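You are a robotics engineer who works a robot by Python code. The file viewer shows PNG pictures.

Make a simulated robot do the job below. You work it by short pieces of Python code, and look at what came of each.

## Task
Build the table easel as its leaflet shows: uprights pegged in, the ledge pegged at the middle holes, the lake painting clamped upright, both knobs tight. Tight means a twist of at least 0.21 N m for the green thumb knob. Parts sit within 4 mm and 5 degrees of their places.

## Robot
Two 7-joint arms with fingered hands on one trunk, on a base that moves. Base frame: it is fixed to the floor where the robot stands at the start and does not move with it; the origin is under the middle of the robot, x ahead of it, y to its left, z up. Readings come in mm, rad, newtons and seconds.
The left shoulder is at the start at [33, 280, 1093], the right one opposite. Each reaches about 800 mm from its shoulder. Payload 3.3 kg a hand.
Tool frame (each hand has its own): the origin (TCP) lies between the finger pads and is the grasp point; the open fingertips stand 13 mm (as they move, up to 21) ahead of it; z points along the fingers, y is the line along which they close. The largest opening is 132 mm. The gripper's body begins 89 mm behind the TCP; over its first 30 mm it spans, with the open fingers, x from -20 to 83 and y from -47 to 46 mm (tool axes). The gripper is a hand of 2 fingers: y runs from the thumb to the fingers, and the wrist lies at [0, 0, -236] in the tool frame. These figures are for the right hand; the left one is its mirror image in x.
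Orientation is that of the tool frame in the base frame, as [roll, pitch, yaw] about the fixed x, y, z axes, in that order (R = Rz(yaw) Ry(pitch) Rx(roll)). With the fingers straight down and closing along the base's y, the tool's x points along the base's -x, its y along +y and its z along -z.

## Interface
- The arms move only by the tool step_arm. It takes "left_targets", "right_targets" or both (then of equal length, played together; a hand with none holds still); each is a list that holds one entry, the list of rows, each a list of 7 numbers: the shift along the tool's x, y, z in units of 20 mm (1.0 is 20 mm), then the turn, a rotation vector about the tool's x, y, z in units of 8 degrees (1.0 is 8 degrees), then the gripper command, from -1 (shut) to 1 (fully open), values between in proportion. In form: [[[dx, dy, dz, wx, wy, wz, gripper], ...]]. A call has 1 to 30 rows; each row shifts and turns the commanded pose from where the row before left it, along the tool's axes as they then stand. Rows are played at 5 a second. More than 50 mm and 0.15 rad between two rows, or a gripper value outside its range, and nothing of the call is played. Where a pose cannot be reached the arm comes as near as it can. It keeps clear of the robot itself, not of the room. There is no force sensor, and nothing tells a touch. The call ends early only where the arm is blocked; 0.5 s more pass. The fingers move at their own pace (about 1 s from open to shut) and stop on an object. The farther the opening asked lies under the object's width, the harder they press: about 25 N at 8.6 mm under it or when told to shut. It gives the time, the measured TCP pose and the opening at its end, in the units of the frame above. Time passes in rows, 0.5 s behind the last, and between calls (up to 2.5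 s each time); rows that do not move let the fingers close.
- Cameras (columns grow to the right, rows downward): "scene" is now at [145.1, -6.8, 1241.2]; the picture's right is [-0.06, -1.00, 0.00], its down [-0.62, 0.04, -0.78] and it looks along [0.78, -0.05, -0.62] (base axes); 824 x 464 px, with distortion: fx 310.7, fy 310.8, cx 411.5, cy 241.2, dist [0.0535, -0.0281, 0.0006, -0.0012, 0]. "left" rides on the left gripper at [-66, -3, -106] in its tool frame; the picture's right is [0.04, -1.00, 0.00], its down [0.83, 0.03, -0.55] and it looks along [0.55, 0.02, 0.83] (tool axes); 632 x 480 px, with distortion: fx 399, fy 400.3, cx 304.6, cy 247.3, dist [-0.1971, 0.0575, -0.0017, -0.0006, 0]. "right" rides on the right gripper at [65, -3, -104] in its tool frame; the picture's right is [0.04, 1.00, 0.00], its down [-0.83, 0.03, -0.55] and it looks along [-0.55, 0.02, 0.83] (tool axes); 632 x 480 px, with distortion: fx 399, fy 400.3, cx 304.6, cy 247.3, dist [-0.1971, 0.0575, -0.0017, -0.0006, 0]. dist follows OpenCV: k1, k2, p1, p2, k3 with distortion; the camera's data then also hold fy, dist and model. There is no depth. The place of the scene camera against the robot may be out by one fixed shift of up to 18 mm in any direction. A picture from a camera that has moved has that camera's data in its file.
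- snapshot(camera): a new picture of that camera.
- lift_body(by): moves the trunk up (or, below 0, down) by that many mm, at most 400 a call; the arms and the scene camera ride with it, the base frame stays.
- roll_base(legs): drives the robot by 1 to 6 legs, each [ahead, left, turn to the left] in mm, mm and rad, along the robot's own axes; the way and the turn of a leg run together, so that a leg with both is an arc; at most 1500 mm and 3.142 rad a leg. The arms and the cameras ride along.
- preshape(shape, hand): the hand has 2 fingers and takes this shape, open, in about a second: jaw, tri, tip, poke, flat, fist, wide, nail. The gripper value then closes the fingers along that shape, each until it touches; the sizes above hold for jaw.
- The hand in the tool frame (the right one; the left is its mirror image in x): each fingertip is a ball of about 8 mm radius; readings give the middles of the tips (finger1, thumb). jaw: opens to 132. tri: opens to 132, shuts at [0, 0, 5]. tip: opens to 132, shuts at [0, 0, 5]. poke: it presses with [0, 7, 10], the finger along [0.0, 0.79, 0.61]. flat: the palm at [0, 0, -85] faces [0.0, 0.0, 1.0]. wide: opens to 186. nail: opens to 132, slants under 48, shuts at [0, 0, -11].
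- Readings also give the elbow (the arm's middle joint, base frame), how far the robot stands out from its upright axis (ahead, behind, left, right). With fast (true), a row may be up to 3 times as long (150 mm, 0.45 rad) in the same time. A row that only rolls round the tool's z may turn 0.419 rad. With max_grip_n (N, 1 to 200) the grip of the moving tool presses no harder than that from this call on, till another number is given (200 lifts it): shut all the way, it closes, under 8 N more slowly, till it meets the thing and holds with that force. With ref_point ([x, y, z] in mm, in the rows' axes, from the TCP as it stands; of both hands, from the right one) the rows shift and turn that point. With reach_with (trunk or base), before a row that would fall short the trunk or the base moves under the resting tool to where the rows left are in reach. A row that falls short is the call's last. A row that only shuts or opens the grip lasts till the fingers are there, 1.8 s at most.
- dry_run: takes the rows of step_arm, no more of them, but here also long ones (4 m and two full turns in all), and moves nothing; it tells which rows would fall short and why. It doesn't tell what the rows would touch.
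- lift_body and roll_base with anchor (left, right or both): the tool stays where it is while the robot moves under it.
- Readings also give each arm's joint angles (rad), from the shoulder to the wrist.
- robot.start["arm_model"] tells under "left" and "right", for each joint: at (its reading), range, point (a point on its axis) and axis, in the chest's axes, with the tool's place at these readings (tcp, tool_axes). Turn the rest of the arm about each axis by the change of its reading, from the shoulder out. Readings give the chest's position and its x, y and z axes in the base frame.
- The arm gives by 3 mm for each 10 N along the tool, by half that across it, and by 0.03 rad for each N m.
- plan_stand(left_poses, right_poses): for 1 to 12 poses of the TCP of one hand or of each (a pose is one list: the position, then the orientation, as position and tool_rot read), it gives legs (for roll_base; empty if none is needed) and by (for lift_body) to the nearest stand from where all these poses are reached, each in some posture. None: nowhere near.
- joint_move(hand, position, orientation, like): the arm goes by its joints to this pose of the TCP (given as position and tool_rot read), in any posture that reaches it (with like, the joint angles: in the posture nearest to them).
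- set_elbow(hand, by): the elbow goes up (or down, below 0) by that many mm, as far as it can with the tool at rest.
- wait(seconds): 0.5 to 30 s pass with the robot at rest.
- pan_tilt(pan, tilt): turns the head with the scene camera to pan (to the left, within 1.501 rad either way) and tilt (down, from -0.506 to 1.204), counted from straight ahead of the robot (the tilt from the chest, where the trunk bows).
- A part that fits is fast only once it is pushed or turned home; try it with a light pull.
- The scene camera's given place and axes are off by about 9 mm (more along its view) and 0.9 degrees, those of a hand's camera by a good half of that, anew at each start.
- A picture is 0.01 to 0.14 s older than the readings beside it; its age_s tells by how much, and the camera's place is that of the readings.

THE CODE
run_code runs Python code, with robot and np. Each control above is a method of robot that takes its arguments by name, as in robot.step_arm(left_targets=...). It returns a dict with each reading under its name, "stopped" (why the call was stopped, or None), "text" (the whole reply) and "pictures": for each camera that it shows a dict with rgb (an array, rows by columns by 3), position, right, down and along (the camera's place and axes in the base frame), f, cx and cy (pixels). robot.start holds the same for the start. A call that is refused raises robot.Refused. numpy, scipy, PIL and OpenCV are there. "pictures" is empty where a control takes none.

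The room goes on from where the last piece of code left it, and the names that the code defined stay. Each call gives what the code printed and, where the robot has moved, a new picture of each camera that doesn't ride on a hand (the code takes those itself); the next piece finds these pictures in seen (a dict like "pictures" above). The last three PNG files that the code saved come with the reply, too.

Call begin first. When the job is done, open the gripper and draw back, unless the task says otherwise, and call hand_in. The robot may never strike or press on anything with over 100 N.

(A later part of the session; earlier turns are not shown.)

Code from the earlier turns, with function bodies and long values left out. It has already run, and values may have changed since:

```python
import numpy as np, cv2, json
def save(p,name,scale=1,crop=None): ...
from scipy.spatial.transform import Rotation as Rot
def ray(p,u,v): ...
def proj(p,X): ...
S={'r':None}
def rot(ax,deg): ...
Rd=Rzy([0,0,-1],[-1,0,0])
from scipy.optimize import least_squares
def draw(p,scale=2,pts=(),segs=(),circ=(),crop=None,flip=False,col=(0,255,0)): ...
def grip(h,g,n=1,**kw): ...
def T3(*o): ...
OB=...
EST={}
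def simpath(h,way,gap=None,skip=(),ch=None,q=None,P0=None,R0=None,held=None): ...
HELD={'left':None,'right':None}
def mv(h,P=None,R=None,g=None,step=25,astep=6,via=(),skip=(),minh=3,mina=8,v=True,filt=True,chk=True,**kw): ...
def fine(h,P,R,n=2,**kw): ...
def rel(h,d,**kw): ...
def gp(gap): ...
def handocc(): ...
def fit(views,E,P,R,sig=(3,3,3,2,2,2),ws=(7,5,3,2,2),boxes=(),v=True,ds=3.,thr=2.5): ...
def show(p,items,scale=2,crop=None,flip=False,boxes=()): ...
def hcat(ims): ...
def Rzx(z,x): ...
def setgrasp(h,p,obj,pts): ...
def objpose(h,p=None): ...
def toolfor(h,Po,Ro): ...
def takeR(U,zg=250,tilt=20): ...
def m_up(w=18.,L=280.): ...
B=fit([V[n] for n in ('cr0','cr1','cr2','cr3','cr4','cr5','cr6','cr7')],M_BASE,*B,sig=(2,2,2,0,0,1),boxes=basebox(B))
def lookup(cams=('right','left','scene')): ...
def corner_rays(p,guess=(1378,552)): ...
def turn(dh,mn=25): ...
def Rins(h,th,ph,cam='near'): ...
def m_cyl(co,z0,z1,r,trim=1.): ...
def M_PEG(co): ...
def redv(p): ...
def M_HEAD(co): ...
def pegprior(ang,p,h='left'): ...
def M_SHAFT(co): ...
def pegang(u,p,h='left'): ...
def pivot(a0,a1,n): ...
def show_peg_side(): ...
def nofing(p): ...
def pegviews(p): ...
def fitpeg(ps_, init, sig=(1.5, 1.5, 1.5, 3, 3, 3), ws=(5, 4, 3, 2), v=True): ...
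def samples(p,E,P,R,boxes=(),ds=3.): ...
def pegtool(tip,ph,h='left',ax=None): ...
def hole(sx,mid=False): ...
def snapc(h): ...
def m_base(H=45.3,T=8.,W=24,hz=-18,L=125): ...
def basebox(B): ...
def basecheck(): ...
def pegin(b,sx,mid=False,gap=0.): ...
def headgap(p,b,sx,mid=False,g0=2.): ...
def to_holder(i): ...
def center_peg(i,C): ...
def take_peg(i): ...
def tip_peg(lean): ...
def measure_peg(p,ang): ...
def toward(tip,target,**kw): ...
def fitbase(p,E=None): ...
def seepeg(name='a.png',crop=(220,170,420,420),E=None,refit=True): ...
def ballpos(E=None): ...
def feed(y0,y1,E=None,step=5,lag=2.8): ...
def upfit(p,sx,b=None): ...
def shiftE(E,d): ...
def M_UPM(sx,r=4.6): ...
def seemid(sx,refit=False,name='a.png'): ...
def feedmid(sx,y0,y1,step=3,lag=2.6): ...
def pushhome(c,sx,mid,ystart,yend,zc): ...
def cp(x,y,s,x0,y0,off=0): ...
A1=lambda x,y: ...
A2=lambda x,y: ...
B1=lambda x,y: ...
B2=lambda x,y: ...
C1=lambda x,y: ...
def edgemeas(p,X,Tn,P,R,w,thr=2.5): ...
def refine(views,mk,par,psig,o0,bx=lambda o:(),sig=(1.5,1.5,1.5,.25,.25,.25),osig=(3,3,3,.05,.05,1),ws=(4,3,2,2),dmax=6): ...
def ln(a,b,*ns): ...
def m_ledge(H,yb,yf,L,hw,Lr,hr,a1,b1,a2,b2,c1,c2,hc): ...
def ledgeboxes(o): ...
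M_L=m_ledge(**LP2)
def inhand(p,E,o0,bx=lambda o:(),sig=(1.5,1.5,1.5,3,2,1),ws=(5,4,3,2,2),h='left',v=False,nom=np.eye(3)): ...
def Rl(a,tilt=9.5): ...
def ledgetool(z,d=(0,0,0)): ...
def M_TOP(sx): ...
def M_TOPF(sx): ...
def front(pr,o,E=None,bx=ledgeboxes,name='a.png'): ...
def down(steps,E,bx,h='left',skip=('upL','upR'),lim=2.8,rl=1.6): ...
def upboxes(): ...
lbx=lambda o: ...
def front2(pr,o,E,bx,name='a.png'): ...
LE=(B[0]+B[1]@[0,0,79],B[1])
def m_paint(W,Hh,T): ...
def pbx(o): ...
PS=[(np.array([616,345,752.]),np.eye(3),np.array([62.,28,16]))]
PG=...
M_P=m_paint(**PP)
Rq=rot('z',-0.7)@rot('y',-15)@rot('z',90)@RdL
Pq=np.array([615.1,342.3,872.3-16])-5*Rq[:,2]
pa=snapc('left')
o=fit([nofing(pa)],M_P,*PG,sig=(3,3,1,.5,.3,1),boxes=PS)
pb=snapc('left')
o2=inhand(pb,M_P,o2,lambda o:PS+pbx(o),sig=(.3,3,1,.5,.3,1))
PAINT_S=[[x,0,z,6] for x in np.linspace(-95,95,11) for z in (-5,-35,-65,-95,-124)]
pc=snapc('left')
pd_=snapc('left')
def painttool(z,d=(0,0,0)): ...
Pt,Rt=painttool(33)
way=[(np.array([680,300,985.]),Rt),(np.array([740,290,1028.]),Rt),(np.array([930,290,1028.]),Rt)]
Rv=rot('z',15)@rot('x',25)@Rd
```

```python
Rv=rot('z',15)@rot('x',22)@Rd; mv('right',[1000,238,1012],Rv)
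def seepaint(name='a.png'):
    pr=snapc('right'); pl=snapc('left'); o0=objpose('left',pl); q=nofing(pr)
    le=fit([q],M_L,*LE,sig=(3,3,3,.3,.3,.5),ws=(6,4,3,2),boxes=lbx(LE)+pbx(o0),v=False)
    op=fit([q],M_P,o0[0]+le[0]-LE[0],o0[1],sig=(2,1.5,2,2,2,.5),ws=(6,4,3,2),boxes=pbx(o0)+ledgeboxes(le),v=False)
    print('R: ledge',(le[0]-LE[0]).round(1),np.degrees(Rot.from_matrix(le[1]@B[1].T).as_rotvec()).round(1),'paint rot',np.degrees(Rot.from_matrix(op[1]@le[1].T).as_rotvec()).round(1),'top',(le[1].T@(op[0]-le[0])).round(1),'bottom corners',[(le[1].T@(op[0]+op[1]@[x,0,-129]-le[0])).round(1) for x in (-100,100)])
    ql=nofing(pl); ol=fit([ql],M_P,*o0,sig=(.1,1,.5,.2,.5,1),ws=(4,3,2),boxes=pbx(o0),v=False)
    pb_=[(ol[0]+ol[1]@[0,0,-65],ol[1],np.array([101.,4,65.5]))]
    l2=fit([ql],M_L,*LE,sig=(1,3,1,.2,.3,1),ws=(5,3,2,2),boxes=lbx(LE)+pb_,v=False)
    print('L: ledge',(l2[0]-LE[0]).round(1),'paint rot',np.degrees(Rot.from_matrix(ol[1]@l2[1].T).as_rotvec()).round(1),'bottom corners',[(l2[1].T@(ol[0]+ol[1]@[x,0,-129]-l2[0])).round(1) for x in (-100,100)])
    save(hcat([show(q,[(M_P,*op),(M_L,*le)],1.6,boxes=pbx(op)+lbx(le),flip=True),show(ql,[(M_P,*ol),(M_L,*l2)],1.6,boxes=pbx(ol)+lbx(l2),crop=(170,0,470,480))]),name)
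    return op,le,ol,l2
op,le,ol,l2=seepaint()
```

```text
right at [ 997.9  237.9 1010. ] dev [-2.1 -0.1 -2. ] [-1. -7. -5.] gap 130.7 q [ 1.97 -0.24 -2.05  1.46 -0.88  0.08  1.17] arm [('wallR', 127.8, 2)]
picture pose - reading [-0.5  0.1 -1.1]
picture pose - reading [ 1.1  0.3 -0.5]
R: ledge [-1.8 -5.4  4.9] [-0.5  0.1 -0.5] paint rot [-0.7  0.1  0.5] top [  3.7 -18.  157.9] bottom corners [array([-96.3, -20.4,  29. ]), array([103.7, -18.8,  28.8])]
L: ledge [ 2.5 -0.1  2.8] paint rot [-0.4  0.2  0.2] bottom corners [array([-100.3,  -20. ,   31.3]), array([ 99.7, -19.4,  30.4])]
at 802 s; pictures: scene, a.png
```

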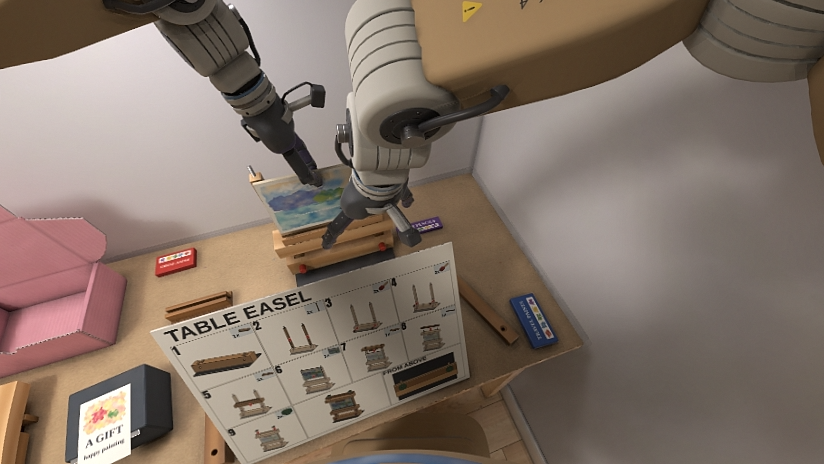

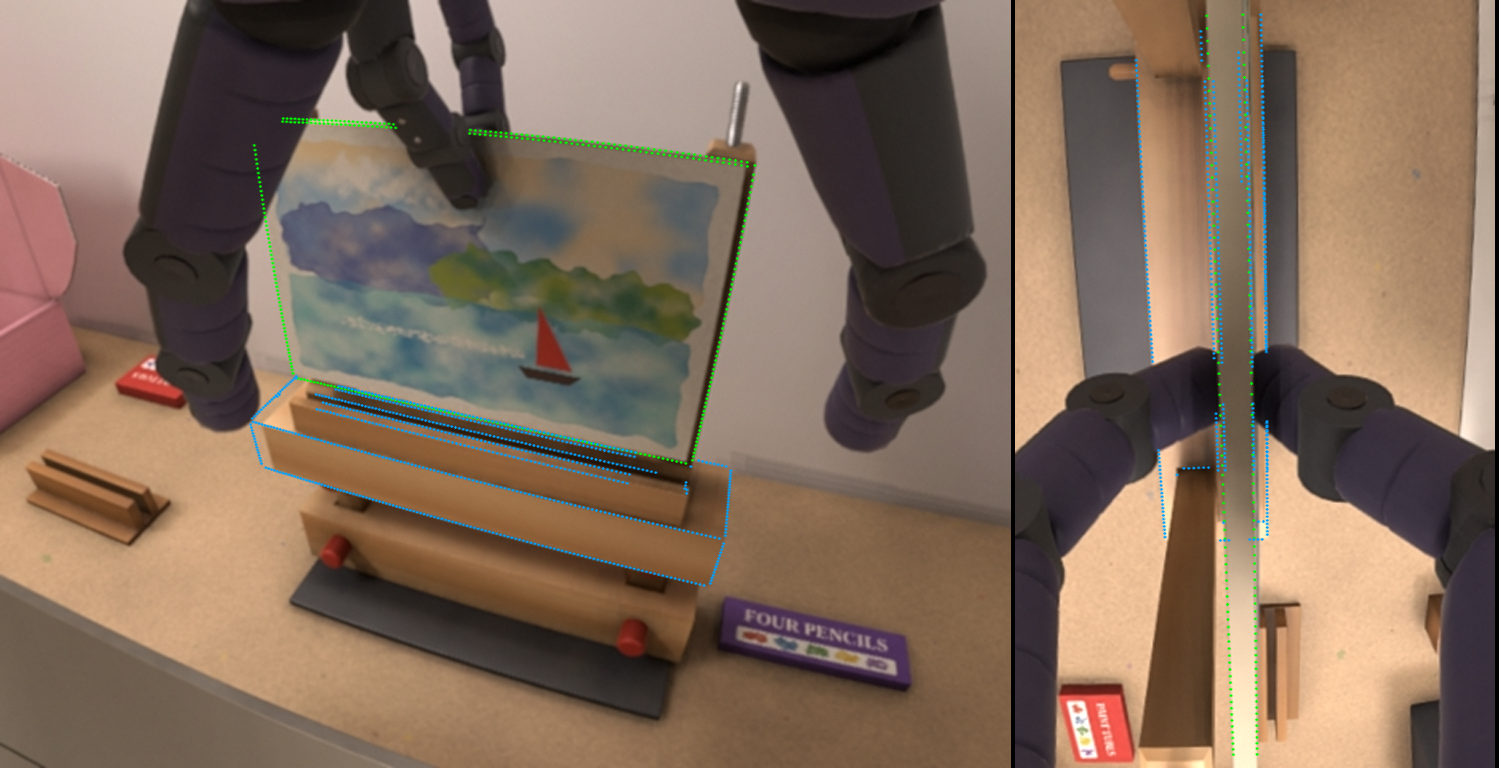

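```python
def seepaintR(pr,o0,name='a.png'):
    q=nofing(pr)
    le=fit([q],M_L,*LE,sig=(1.5,1.5,1.5,.2,.2,.4),ws=(3,2,2),boxes=lbx(LE)+pbx(o0),v=False)
    EP=[ln([-97,-3,0],[97,-3,0],[0,-1,0]),ln([-97,-3,-129],[97,-3,-129],[0,-1,0]),ln([-100,-3,-3],[-100,-3,-126],[0,-1,0]),ln([100,-3,-3],[100,-3,-126],[0,-1,0])]
    op=fit([q],EP,o0[0]+le[0]-LE[0],o0[1],sig=(1.5,1,1.5,1,1,.3),ws=(3,2,2),boxes=pbx(o0)+ledgeboxes(le),v=False)
    print('R: ledge',(le[0]-LE[0]).round(1),np.degrees(Rot.from_matrix(le[1]@B[1].T).as_rotvec()).round(1),'paint rot',np.degrees(Rot.from_matrix(op[1]@le[1].T).as_rotvec()).round(1),'top',(le[1].T@(op[0]-le[0])).round(1),'bottom corners',[(le[1].T@(op[0]+op[1]@[x,0,-129]-le[0])).round(1) for x in (-100,100)])
    save(show(q,[(EP,*op),(M_L,*le)],3.4,boxes=pbx(op)+lbx(le),flip=True,crop=(140,100,500,420)),name); return op,le
pr=snapc('right'); op,le=seepaintR(pr,objpose('left'))
```

```text
picture pose - reading [-0.5  0.1 -1.1]
R: ledge [-1.6 -4.7  4.2] [-0.4  0.1 -0.6] paint rot [-0.3 -0.1  0.4] top [  0.5 -21.1 160.4] bottom corners [array([-99.2, -22.5,  31.1]), array([100.8, -21.1,  31.6])]
at 802 s; pictures: a.png
```

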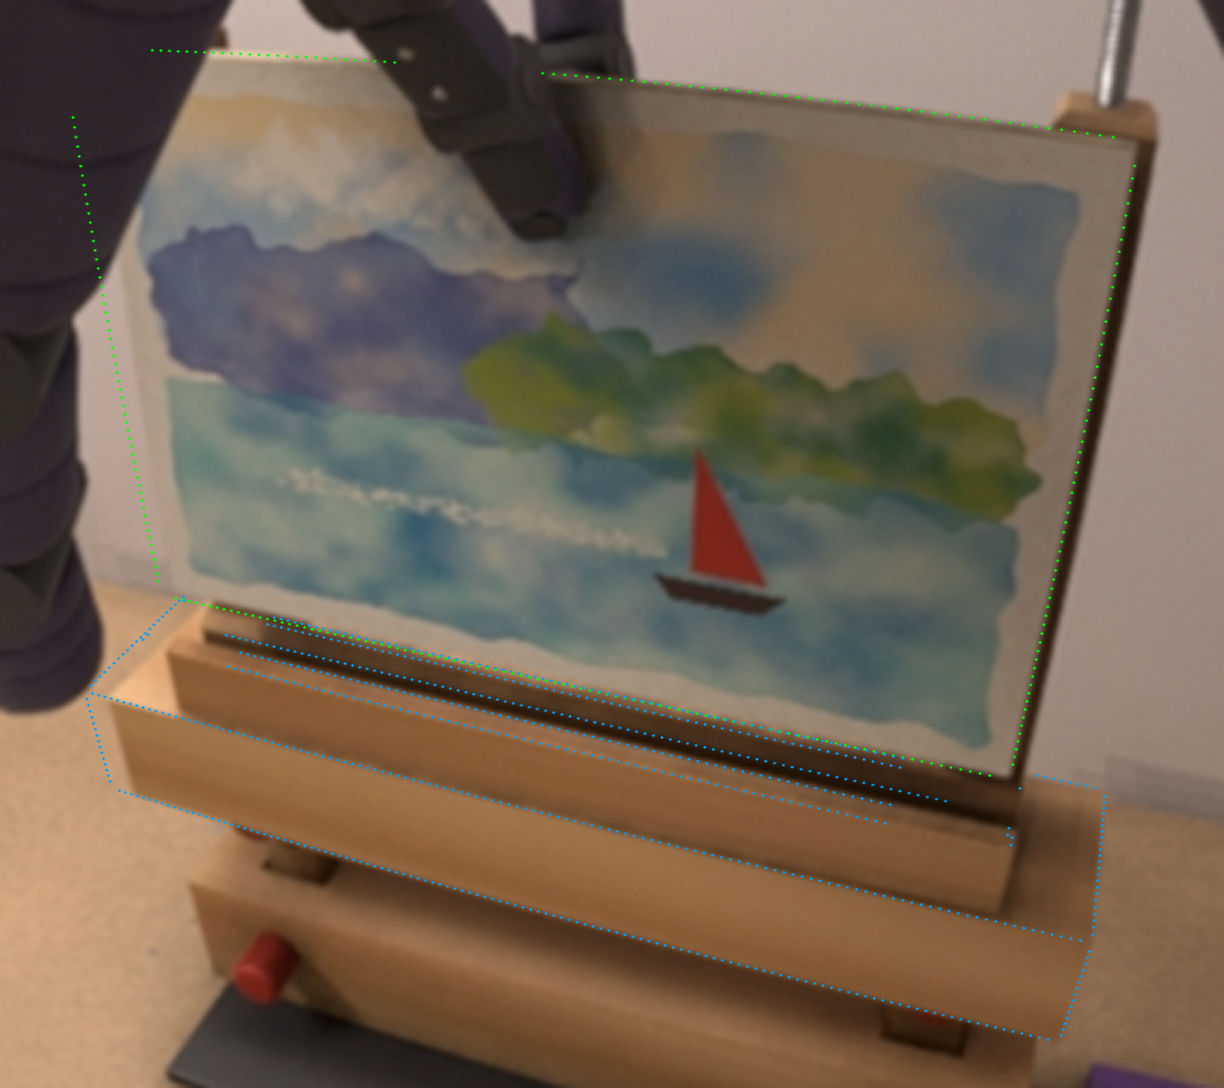

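```python
def fc(x,y,crop,s): 
    W=(crop[2]-crop[0])*s; H=(crop[3]-crop[1])*s; return (crop[0]+(W-x-.5)/s-.5,crop[1]+(H-y-.5)/s-.5)
cr=(140,100,500,420)
def pnp(p,X,uv,o0,sig=(3,3,3,.3,.3,.5)):
    sg=np.array(sig)*np.array([1,1,1]+[np.pi/180]*3); X=np.array(X,float); uv=np.array(uv)
    T=lambda y:(o0[0]+(y*sg)[:3],Rot.from_rotvec((y*sg)[3:]).as_matrix()@o0[1])
    so=least_squares(lambda y:np.r_[(proj(p,X@T(y)[1].T+T(y)[0])-uv).ravel()/.7,y],np.zeros(6)); print('d',(so.x*sig).round(1),'res',(so.fun[:-6]*.7).round(1)); return T(so.x)
le=pnp(pr,[[-125,-33,0],[-125,-33,-34],[125,-33,0],[125,-33,-34],[-104,-32,20],[104,-32,20],[125,17,0]],[fc(*a,cr,3.4) for a in ((107,699),(133,794),(1093,941),(1062,1041),(166,650),(1020,847),(1105,795))],LE)
o0=objpose('left'); op=pnp(pr,[[-100,-3,-129],[100,-3,-129],[100,-3,0]],[fc(*a,cr,3.4) for a in ((171,598),(1012,780),(1135,143))],(o0[0]+le[0]-LE[0],o0[1]),sig=(2,1,1.5,1,1,.3))
print([(le[1].T@(op[0]+op[1]@[x,0,-129]-le[0])).round(1) for x in (-100,100)],le[1].T@(op[0]-le[0]))
save(show(nofing(pr),[(M_P,*op),(M_L,*le)],3.4,boxes=pbx(op)+lbx(le),flip=True,crop=cr),'a.png')
```

```text
d [ 0.3  1.5 -2.  -0.4  0.2 -0.2] res [-0.5  0.3 -0.4 -0.1 -0.6 -0.   0.1  0.7  1.  -0.2  0.7 -1.4 -0.4  1. ]
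d [-1.6 -0.6  1.7 -2.  -0.3 -0.1] res [-0.2 -0.3  0.3  0.5 -0.2 -0.3]
[array([-100.7,  -25.4,   33.9]), array([ 99.3, -25.2,  35.9])] [ -2.01  -21.621 163.877]
at 802 s; pictures: a.png
```

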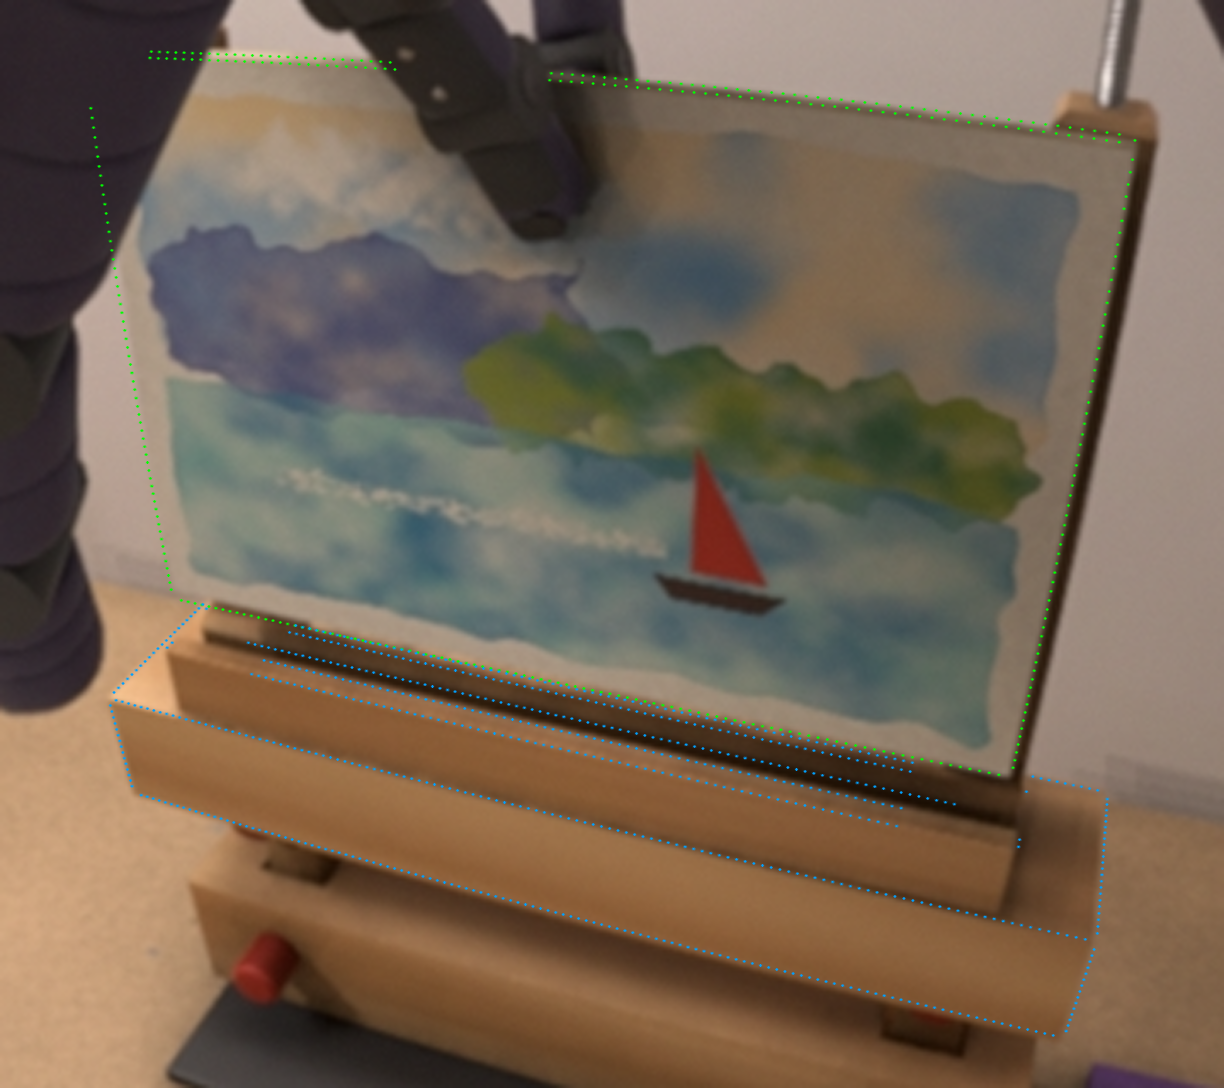

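```python
pl=snapc('left'); o0=objpose('left',pl); ol=fit([nofing(pl)],M_P,*o0,sig=(.1,1,.5,.2,.5,1),ws=(4,3,2),boxes=pbx(o0),v=False)
print('camera in painting frame',ol[1].T@(pl['position']-ol[0]))
segs=[[ol[0]+ol[1]@[x,-3+d,-129] for x in (-100,100)] for d in (0,-5)]
save(hcat([draw(pl,8,crop=(275,0,345,110)),draw(pl,8,crop=(275,0,345,110),segs=segs),draw(pl,8,crop=(280,110,350,220))]),'a.png')
```

```text
picture pose - reading [ 1.1  0.3 -0.5]
camera in painting frame [ 39.501  -0.59  110.405]
at 802 s; pictures: a.png
```

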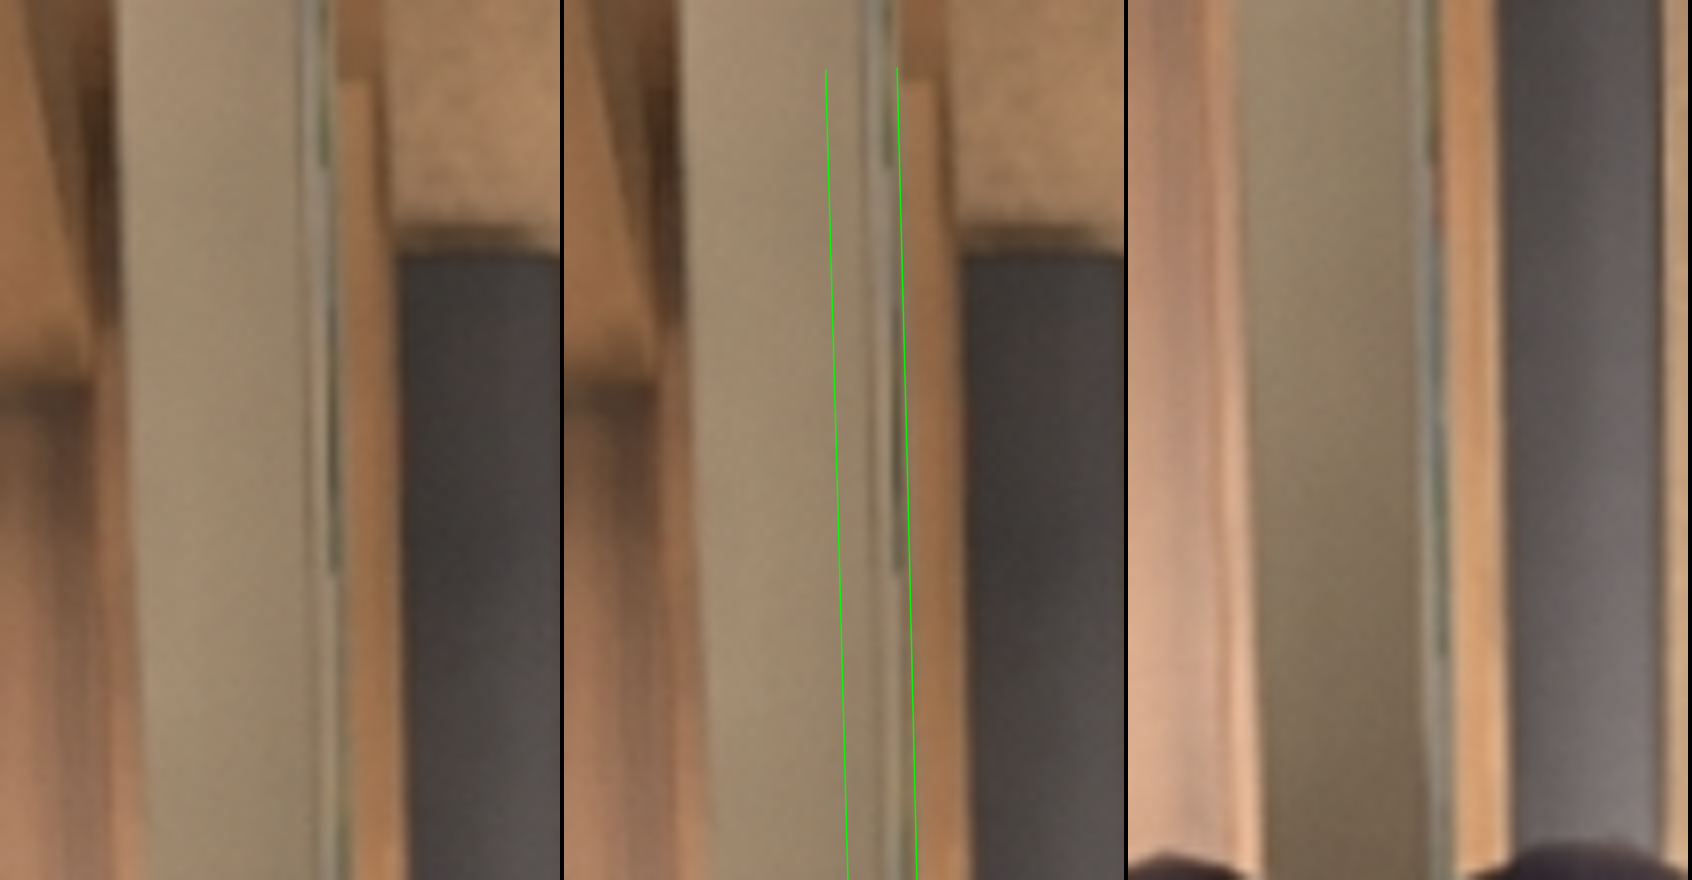

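```python
oc=(ol[0],rot('x',-2.2)@ol[1]); setgrasp('left',pl,oc,PAINT_S)
Rb=rot('z',-0.2)@B[1]
def painttool(z,d=(0,0,0)): return toolfor('left',B[0]+Rb@(np.array([0,-20.2,79+129+z])+d),Rb)
Pt,Rt=painttool(24,(1.2,0.3,0)); fine('left',Pt,Rt,n=2,step=4,minh=0)
def M_PL(): return [ln([-97,3,0],[97,3,0],[0,0,1]),ln([-97,-3,0],[97,-3,0],[0,0,1]),ln([-97,-3,-129],[97,-3,-129],[0,0,1])]
def seepaintL(name='a.png'):
    pl=snapc('left'); o0=objpose('left',pl); ql=nofing(pl); ol=fit([ql],M_PL(),*o0,sig=(.1,.7,.3,1,.3,.5),ws=(2,2,1.5),v=False)
    pb_=[(ol[0]+ol[1]@[0,0,-65],ol[1],np.array([101.,4.5,65.5]))]
    l2=fit([ql],M_L,*LE,sig=(.5,3,.5,.2,.2,1),ws=(4,3,2,2),boxes=lbx(LE)+pb_,v=False)
    print('L: ledge',(l2[0]-LE[0]).round(1),'paint rot',np.degrees(Rot.from_matrix(ol[1]@l2[1].T).as_rotvec()).round(1),'top',(l2[1].T@(ol[0]-l2[0])).round(1),'bottom corners',[(l2[1].T@(ol[0]+ol[1]@[x,0,-129]-l2[0])).round(1) for x in (-100,100)])
    save(hcat([show(ql,[(M_PL(),*ol),(M_L,*l2)],4,boxes=lbx(l2)+pbx(ol)[:0],crop=(240,0,370,240)),draw(snapc('right'),3,flip=True,crop=(140,100,500,420))]),name); return pl,ol,l2
pl,ol,l2=seepaintL()
```

```text
grasp [ -5.    0.4 -11.6] ball centre in part [ -0.6   0.2 -17.3]
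left at [ 936.2  356.6 1011.8] dev [-0.5 -0.   0.1] [-0.  0.  3.] gap 1.7 q [ 1.74  0.25 -1.81  1.06 -1.21  0.3   2.76] arm [('upL', 137.4, 14)]
picture pose - reading [ 1.8 -1.5 -1.1]
L: ledge [ 0.3 -1.6  0.8] paint rot [-0.2 -0.1  0.5] top [  2.2 -20.  151.1] bottom corners [array([-97.4, -21.2,  21.9]), array([102.5, -19.6,  22.4])]
picture pose - reading [-0.5  0.1 -1.1]
at 804 s; pictures: scene, a.png
```

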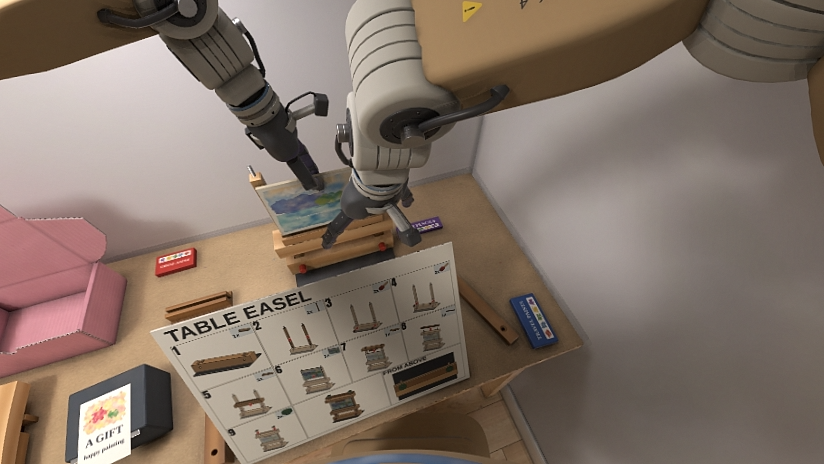

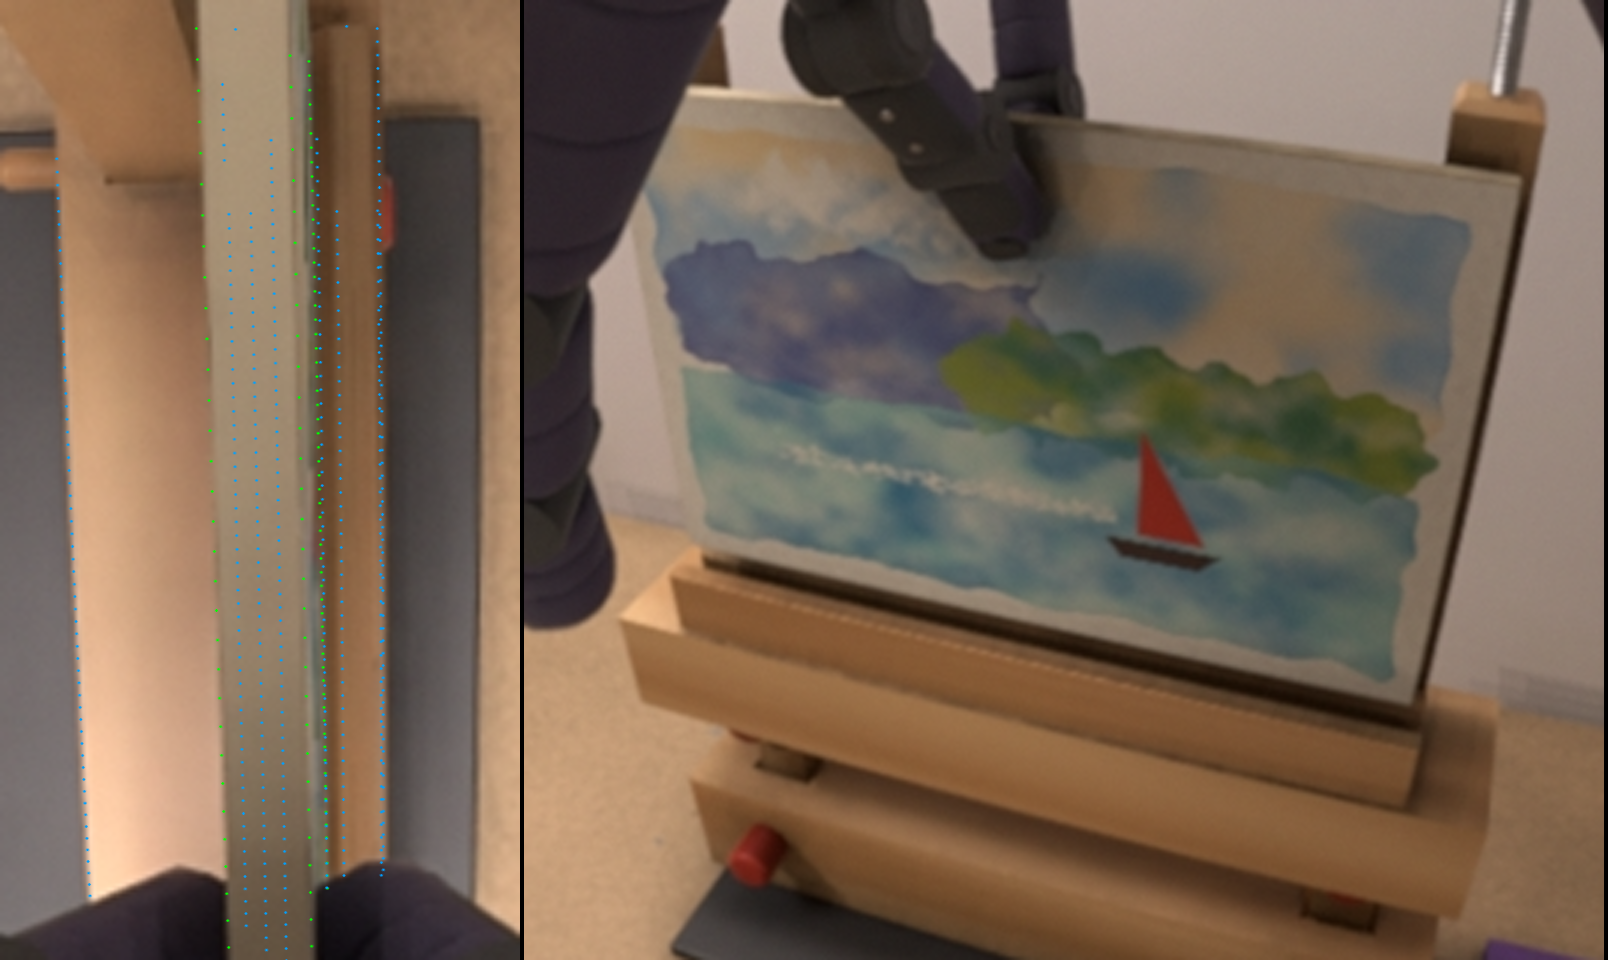

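```python
P,R=EST['left'][:2]; mv('left',P+[-0.3,0.2,0],rot('z',-0.4)@R,filt=False,v=False,chk=False)
for k in range(6):
    d=rel('left',[0,0,-3],step=2,filt=False,chk=False,v=False); print('dev',d.round(1),'gap',S['r']['left_finger_gap'],end=' ')
    pl,ol,l2=seepaintL()
    if d[2]>2.6: print('STOP'); break
```

```text
dev [1.6 1.4 0.2] gap 1.7 picture pose - reading [ 0.2 -1.1 -0.5]
L: ledge [ 0.6  0.4 -0.4] paint rot [-0.2  0.   0. ] top [  2.2 -20.1 150. ] bottom corners [array([-97.8, -20.5,  21. ]), array([102.2, -20.4,  21. ])]
picture pose - reading [-0.5  0.1 -1.1]
dev [-1.   1.  -0.7] gap 1.7 picture pose - reading [ 2.  -0.7 -0. ]
L: ledge [ 0.  -1.1  1.5] paint rot [-0.4 -0.   0.2] top [  2.  -17.9 144.7] bottom corners [array([-97.9, -19.3,  15.7]), array([102.1, -18.6,  15.8])]
picture pose - reading [-0.6  0.1 -1.1]
dev [-0.1  1.5  0.6] gap 1.7 picture pose - reading [ 1.2 -0.8 -1.5]
L: ledge [ 0.1 -0.5 -0.1] paint rot [-0.  -0.   0.1] top [  2.1 -19.1 143.1] bottom corners [array([-97.8, -19.4,  14. ]), array([102.2, -18.8,  14.1])]
picture pose - reading [-0.5  0.1 -1.1]
dev [-0.2  1.2 -0.7] gap 1.7 picture pose - reading [1.7 0.3 0.1]
L: ledge [0.3 0.1 1.3] paint rot [-0.5  0.2  0.2] top [  2.4 -18.  139.1] bottom corners [array([-97.9, -19.4,  10.4]), array([102.1, -18.7,   9.9])]
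picture pose - reading [-0.5  0.1 -1.1]
dev [0.5 0.9 1.3] gap 1.7 L: ledge [ 0.6 -0.2  0.1] paint rot [-0.3  0.2  0.2] top [  1.6 -19.  139.6] bottom corners [array([-98.7, -19.9,  10.9]), array([101.3, -19.3,  10.3])]
picture pose - reading [-0.6  0.1 -1.1]
dev [-0.8  1.3  0.9] gap 1.7 picture pose - reading [ 1.4  0.  -0.7]
L: ledge [-0.1 -0.4  1.1] paint rot [-0.6  0.1  0.2] top [  1.9 -17.8 134.1] bottom corners [array([-98.2, -19.5,   5.2]), array([101.8, -18.7,   5. ])]
picture pose - reading [-0.6  0.  -1. ]
at 808 s; pictures: scene, a.png
```

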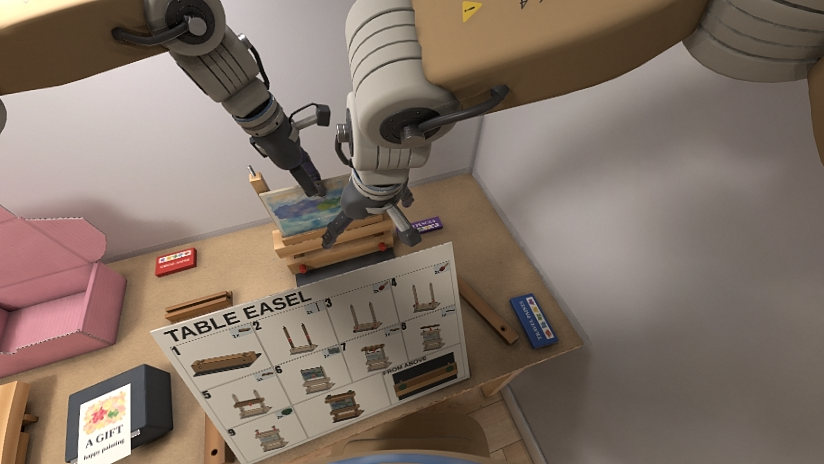

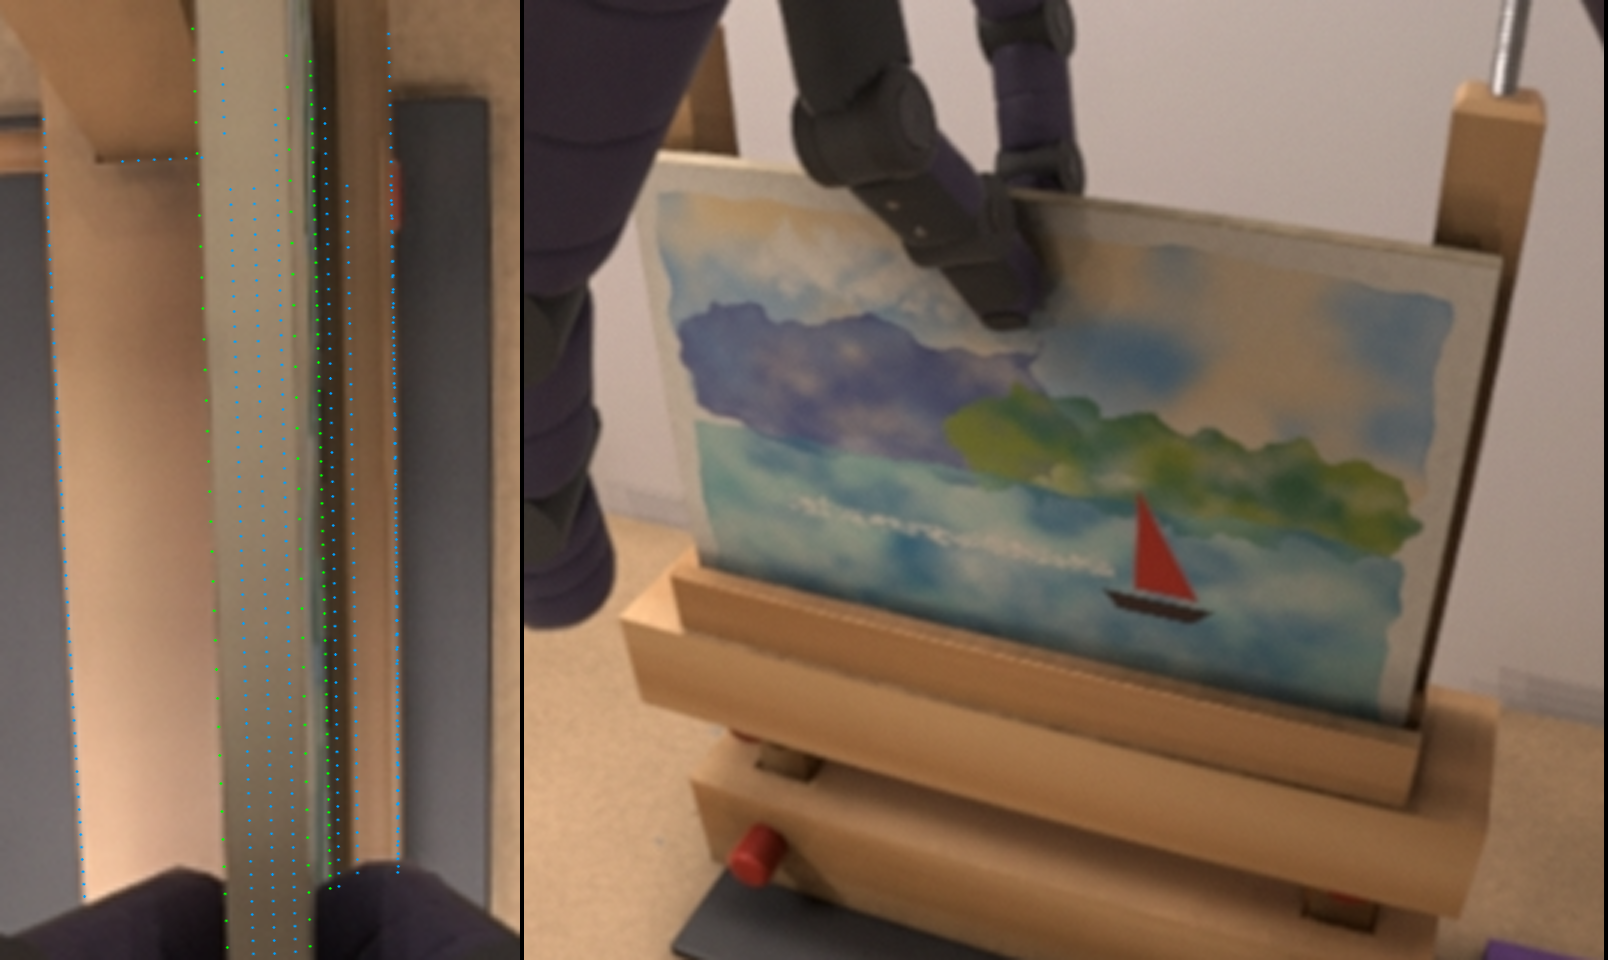

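```python
pr=snapc('right')
F=lambda x,y:fc(x-524,y,cr,3)
le=pnp(pr,[[-125,-33,0],[-125,-33,-34],[125,-33,0],[125,-33,-34],[-104,-32,20],[104,-32,20],[125,17,0]],[fc(*a,cr,3.4) for a in ((107,699),(133,794),(1093,941),(1062,1041),(166,650),(1020,847),(1105,795))],LE)
def onplane(p,uv,o,ax,val):
    c,d=ray(p,*uv); c=o[1].T@(c-o[0]); d=o[1].T@d; return c+d*(val-c[ax])/d[ax]
for nm,a,y in (('TL',(659,166),-21.5),('TR',(1498,268),-21.5),('L at rail',(700,565),-23),('R at rail',(1409,722),-23),('rail L',(671,574),-32),('rail R',(1421,746),-32)):
    print(nm,onplane(pr,F(*a),le,1,y).round(1))
save(hcat([draw(pr,9,flip=True,crop=(410,190,480,270)),draw(pr,9,flip=True,crop=(165,140,235,220))]),'a.png')
```

```text
picture pose - reading [-0.6  0.  -1. ]
d [ 0.1  1.6 -1.9 -0.4  0.3 -0.2] res [-0.5  0.3 -0.4 -0.1 -0.6 -0.   0.1  0.6  1.  -0.2  0.7 -1.4 -0.4  1. ]
TL [-91.3 -21.5 134.9]
TR [ 97.9 -21.5 136.4]
L at rail [-99.2 -23.   18.2]
R at rail [ 99.9 -23.   20.2]
rail L [-102.6  -32.    20.4]
rail R [103.5 -32.   21.6]
at 808 s; pictures: a.png
```

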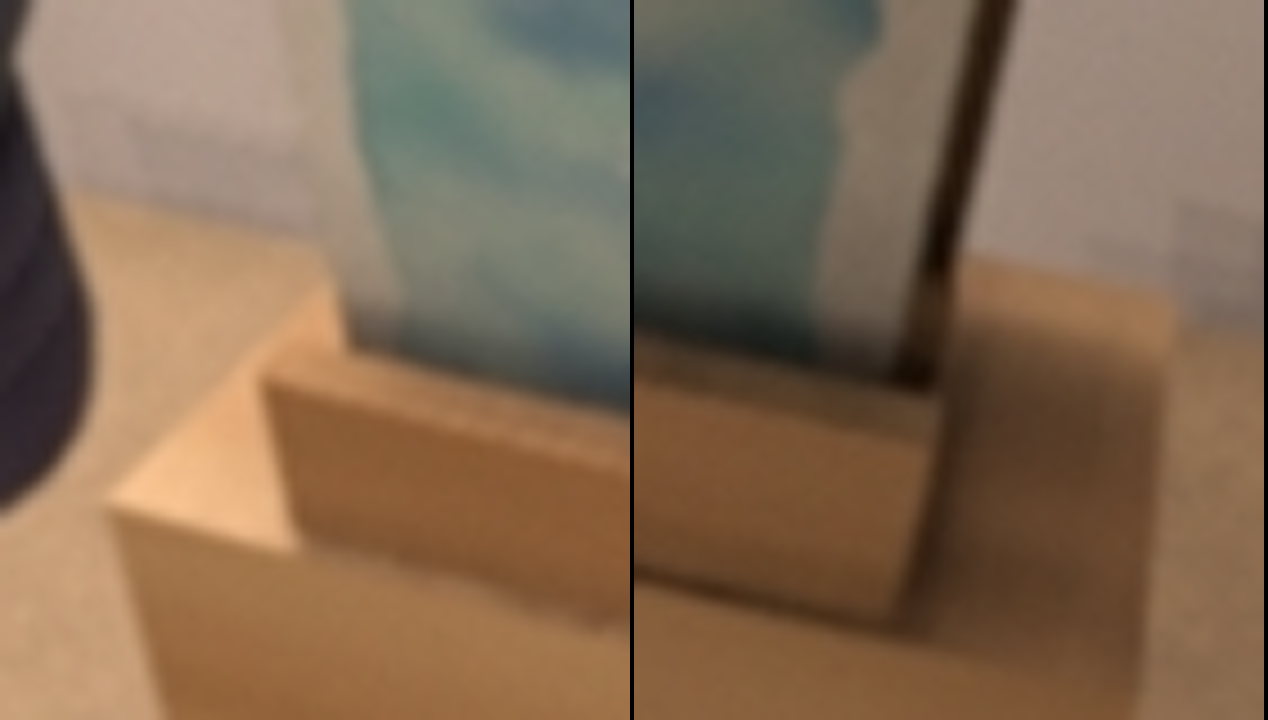

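```python
rel('left',[0,-1,0],filt=False,chk=False,v=False)
for k in range(5):
    d=rel('left',[0,0,-2],step=2,filt=False,chk=False,v=False); print('dev',d.round(1),'gap',S['r']['left_finger_gap'],end=' ')
    pl,ol,l2=seepaintL()
    if d[2]>2.4: print('STOP'); break
```

```text
dev [ 0.   1.1 -0.8] gap 1.7 L: ledge [ 0.4 -1.   1.5] paint rot [-0.5  0.1  0.2] top [  0.5 -18.2 131.4] bottom corners [array([-99.7, -19.7,   2.5]), array([100.3, -18.9,   2.3])]
picture pose - reading [-0.6  0.1 -1.1]
dev [-0.3  0.7  0.3] gap 1.8 picture pose - reading [ 1.  -0.5 -0. ]
L: ledge [-0.  -0.1  0.2] paint rot [ 0.5 -0.2  0. ] top [  1.6 -21.1 131. ] bottom corners [array([-97.9, -19.9,   1.6]), array([102.1, -19.9,   2.4])]
picture pose - reading [-0.4  0.  -1.2]
dev [-1.8  1.2  0. ] gap 1.8 picture pose - reading [ 2.   0.1 -0.4]
L: ledge [-0.6  0.2  1.5] paint rot [ 0.1 -0.1  0.1] top [  1.8 -19.4 127.2] bottom corners [array([-98.1, -19.5,  -1.9]), array([101.9, -19. ,  -1.7])]
picture pose - reading [-0.5 -0.  -1.1]
dev [ 0.7  0.5 -0.5] gap 1.8 L: ledge [-0.4 -0.1  1.6] paint rot [-0.   0.1  0.2] top [  2.5 -19.2 125.2] bottom corners [array([-97.8, -19.5,  -3.6]), array([102.2, -18.9,  -4. ])]
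picture pose - reading [-0.5  0.1 -1. ]
dev [0.3 0.7 1. ] gap 1.8 L: ledge [ 0.7 -0.6  0.9] paint rot [0.2 0.2 0.1] top [  1.2 -18.6 125.4] bottom corners [array([-99.1, -18.4,  -3.3]), array([100.9, -17.9,  -3.8])]
picture pose - reading [-0.5  0.1 -1.1]
at 812 s; pictures: scene, a.png
```

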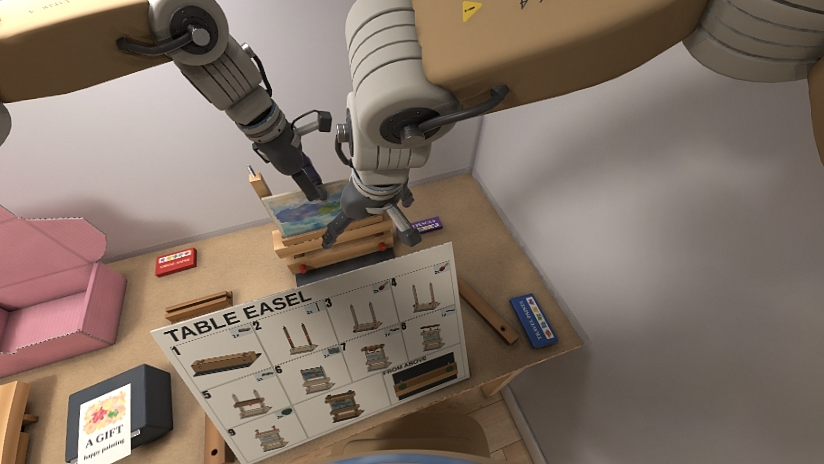

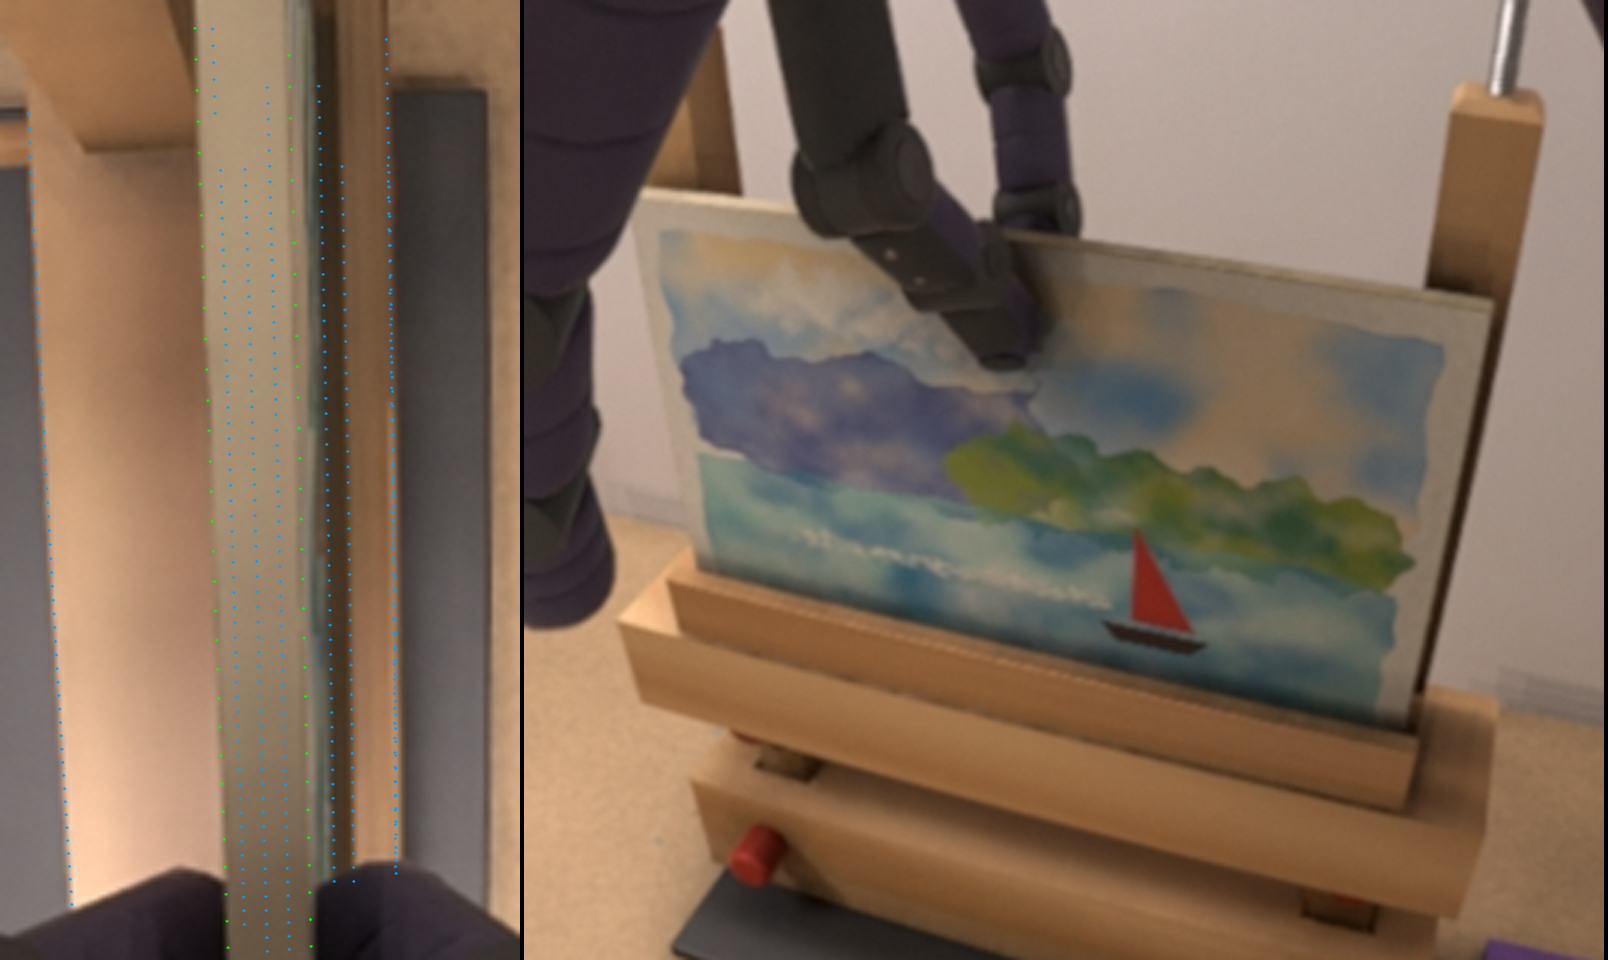

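```python
pa=snapc('right')
d=rel('left',[0,0,-2],step=2,filt=False,chk=False); pb=snapc('right')
def shift(pa,pb,crop):
    x0,y0,x1,y1=crop; f=lambda p:cv2.cvtColor(p['rgb'][y0:y1,x0:x1],cv2.COLOR_RGB2GRAY).astype(np.float32)
    return np.round(cv2.phaseCorrelate(f(pa),f(pb),cv2.createHanningWindow((x1-x0,y1-y0),cv2.CV_32F))[0],2)
print('painting px',shift(pa,pb,(215,200,330,300)),'base px',shift(pa,pb,(180,70,260,140)))
rel('left',[0,0,2.5],filt=False,chk=False,v=False)
print(grip('left',gp(30))); HELD['left']=None
pc=snapc('right'); print('after release px',shift(pb,pc,(215,200,330,300)))
rel('left',[0,0,50],step=10,minh=-3)
PT=(LE[0]+B[1]@[0,-20.2,128],B[1]); OB['paint']=(PT[0]-[0,0,64],B[1],np.array([101.,4,65]))
pl=snapc('left'); ol=fit([nofing(pl)],M_P,*PT,sig=(2,2,2,.5,.5,1),boxes=pbx(PT)+lbx(LE))
save(hcat([show(pl,[(M_P,*ol)],1.5,boxes=pbx(ol)),draw(snapc('right'),1.5,flip=True)]),'a.png')
```

```text
picture pose - reading [-0.5  0.1 -1.1]
left at [935.3 357.1 986.1] dev [-1.   1.4  4.4] [-1. -4. -2.] gap 1.9 q [ 1.68  0.25 -1.82  1.04 -1.17  0.28  2.74] arm [('upL', 109.9, 14)]
picture pose - reading [-0.5  0.  -1.2]
painting px [-0.33 -0.41] base px [ 0.09 -0.02]
32.5
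picture pose - reading [-0.5  0.2 -1.2]
after release px [ 0.68 -1.33]
left at [ 934.9  355.8 1035.2] dev [-1.4  0.1  1. ] [-0. -3.  1.] gap 32.5 q [ 1.78  0.25 -1.78  1.03 -1.27  0.33  2.73] arm [('lamp', 123.6, 10)]
picture pose - reading [1.7 0.7 0.3]
fit P [936.9  353.92 997.17] d [-0.48 -2.31 -1.98] rot [-0.01 -0.01 -0.56] n 121 med 0.15 sd [1.22 0.05 1.22 0.5  0.46 0.04]
picture pose - reading [-0.5  0.1 -1.1]
at 816 s; pictures: scene, a.png
```

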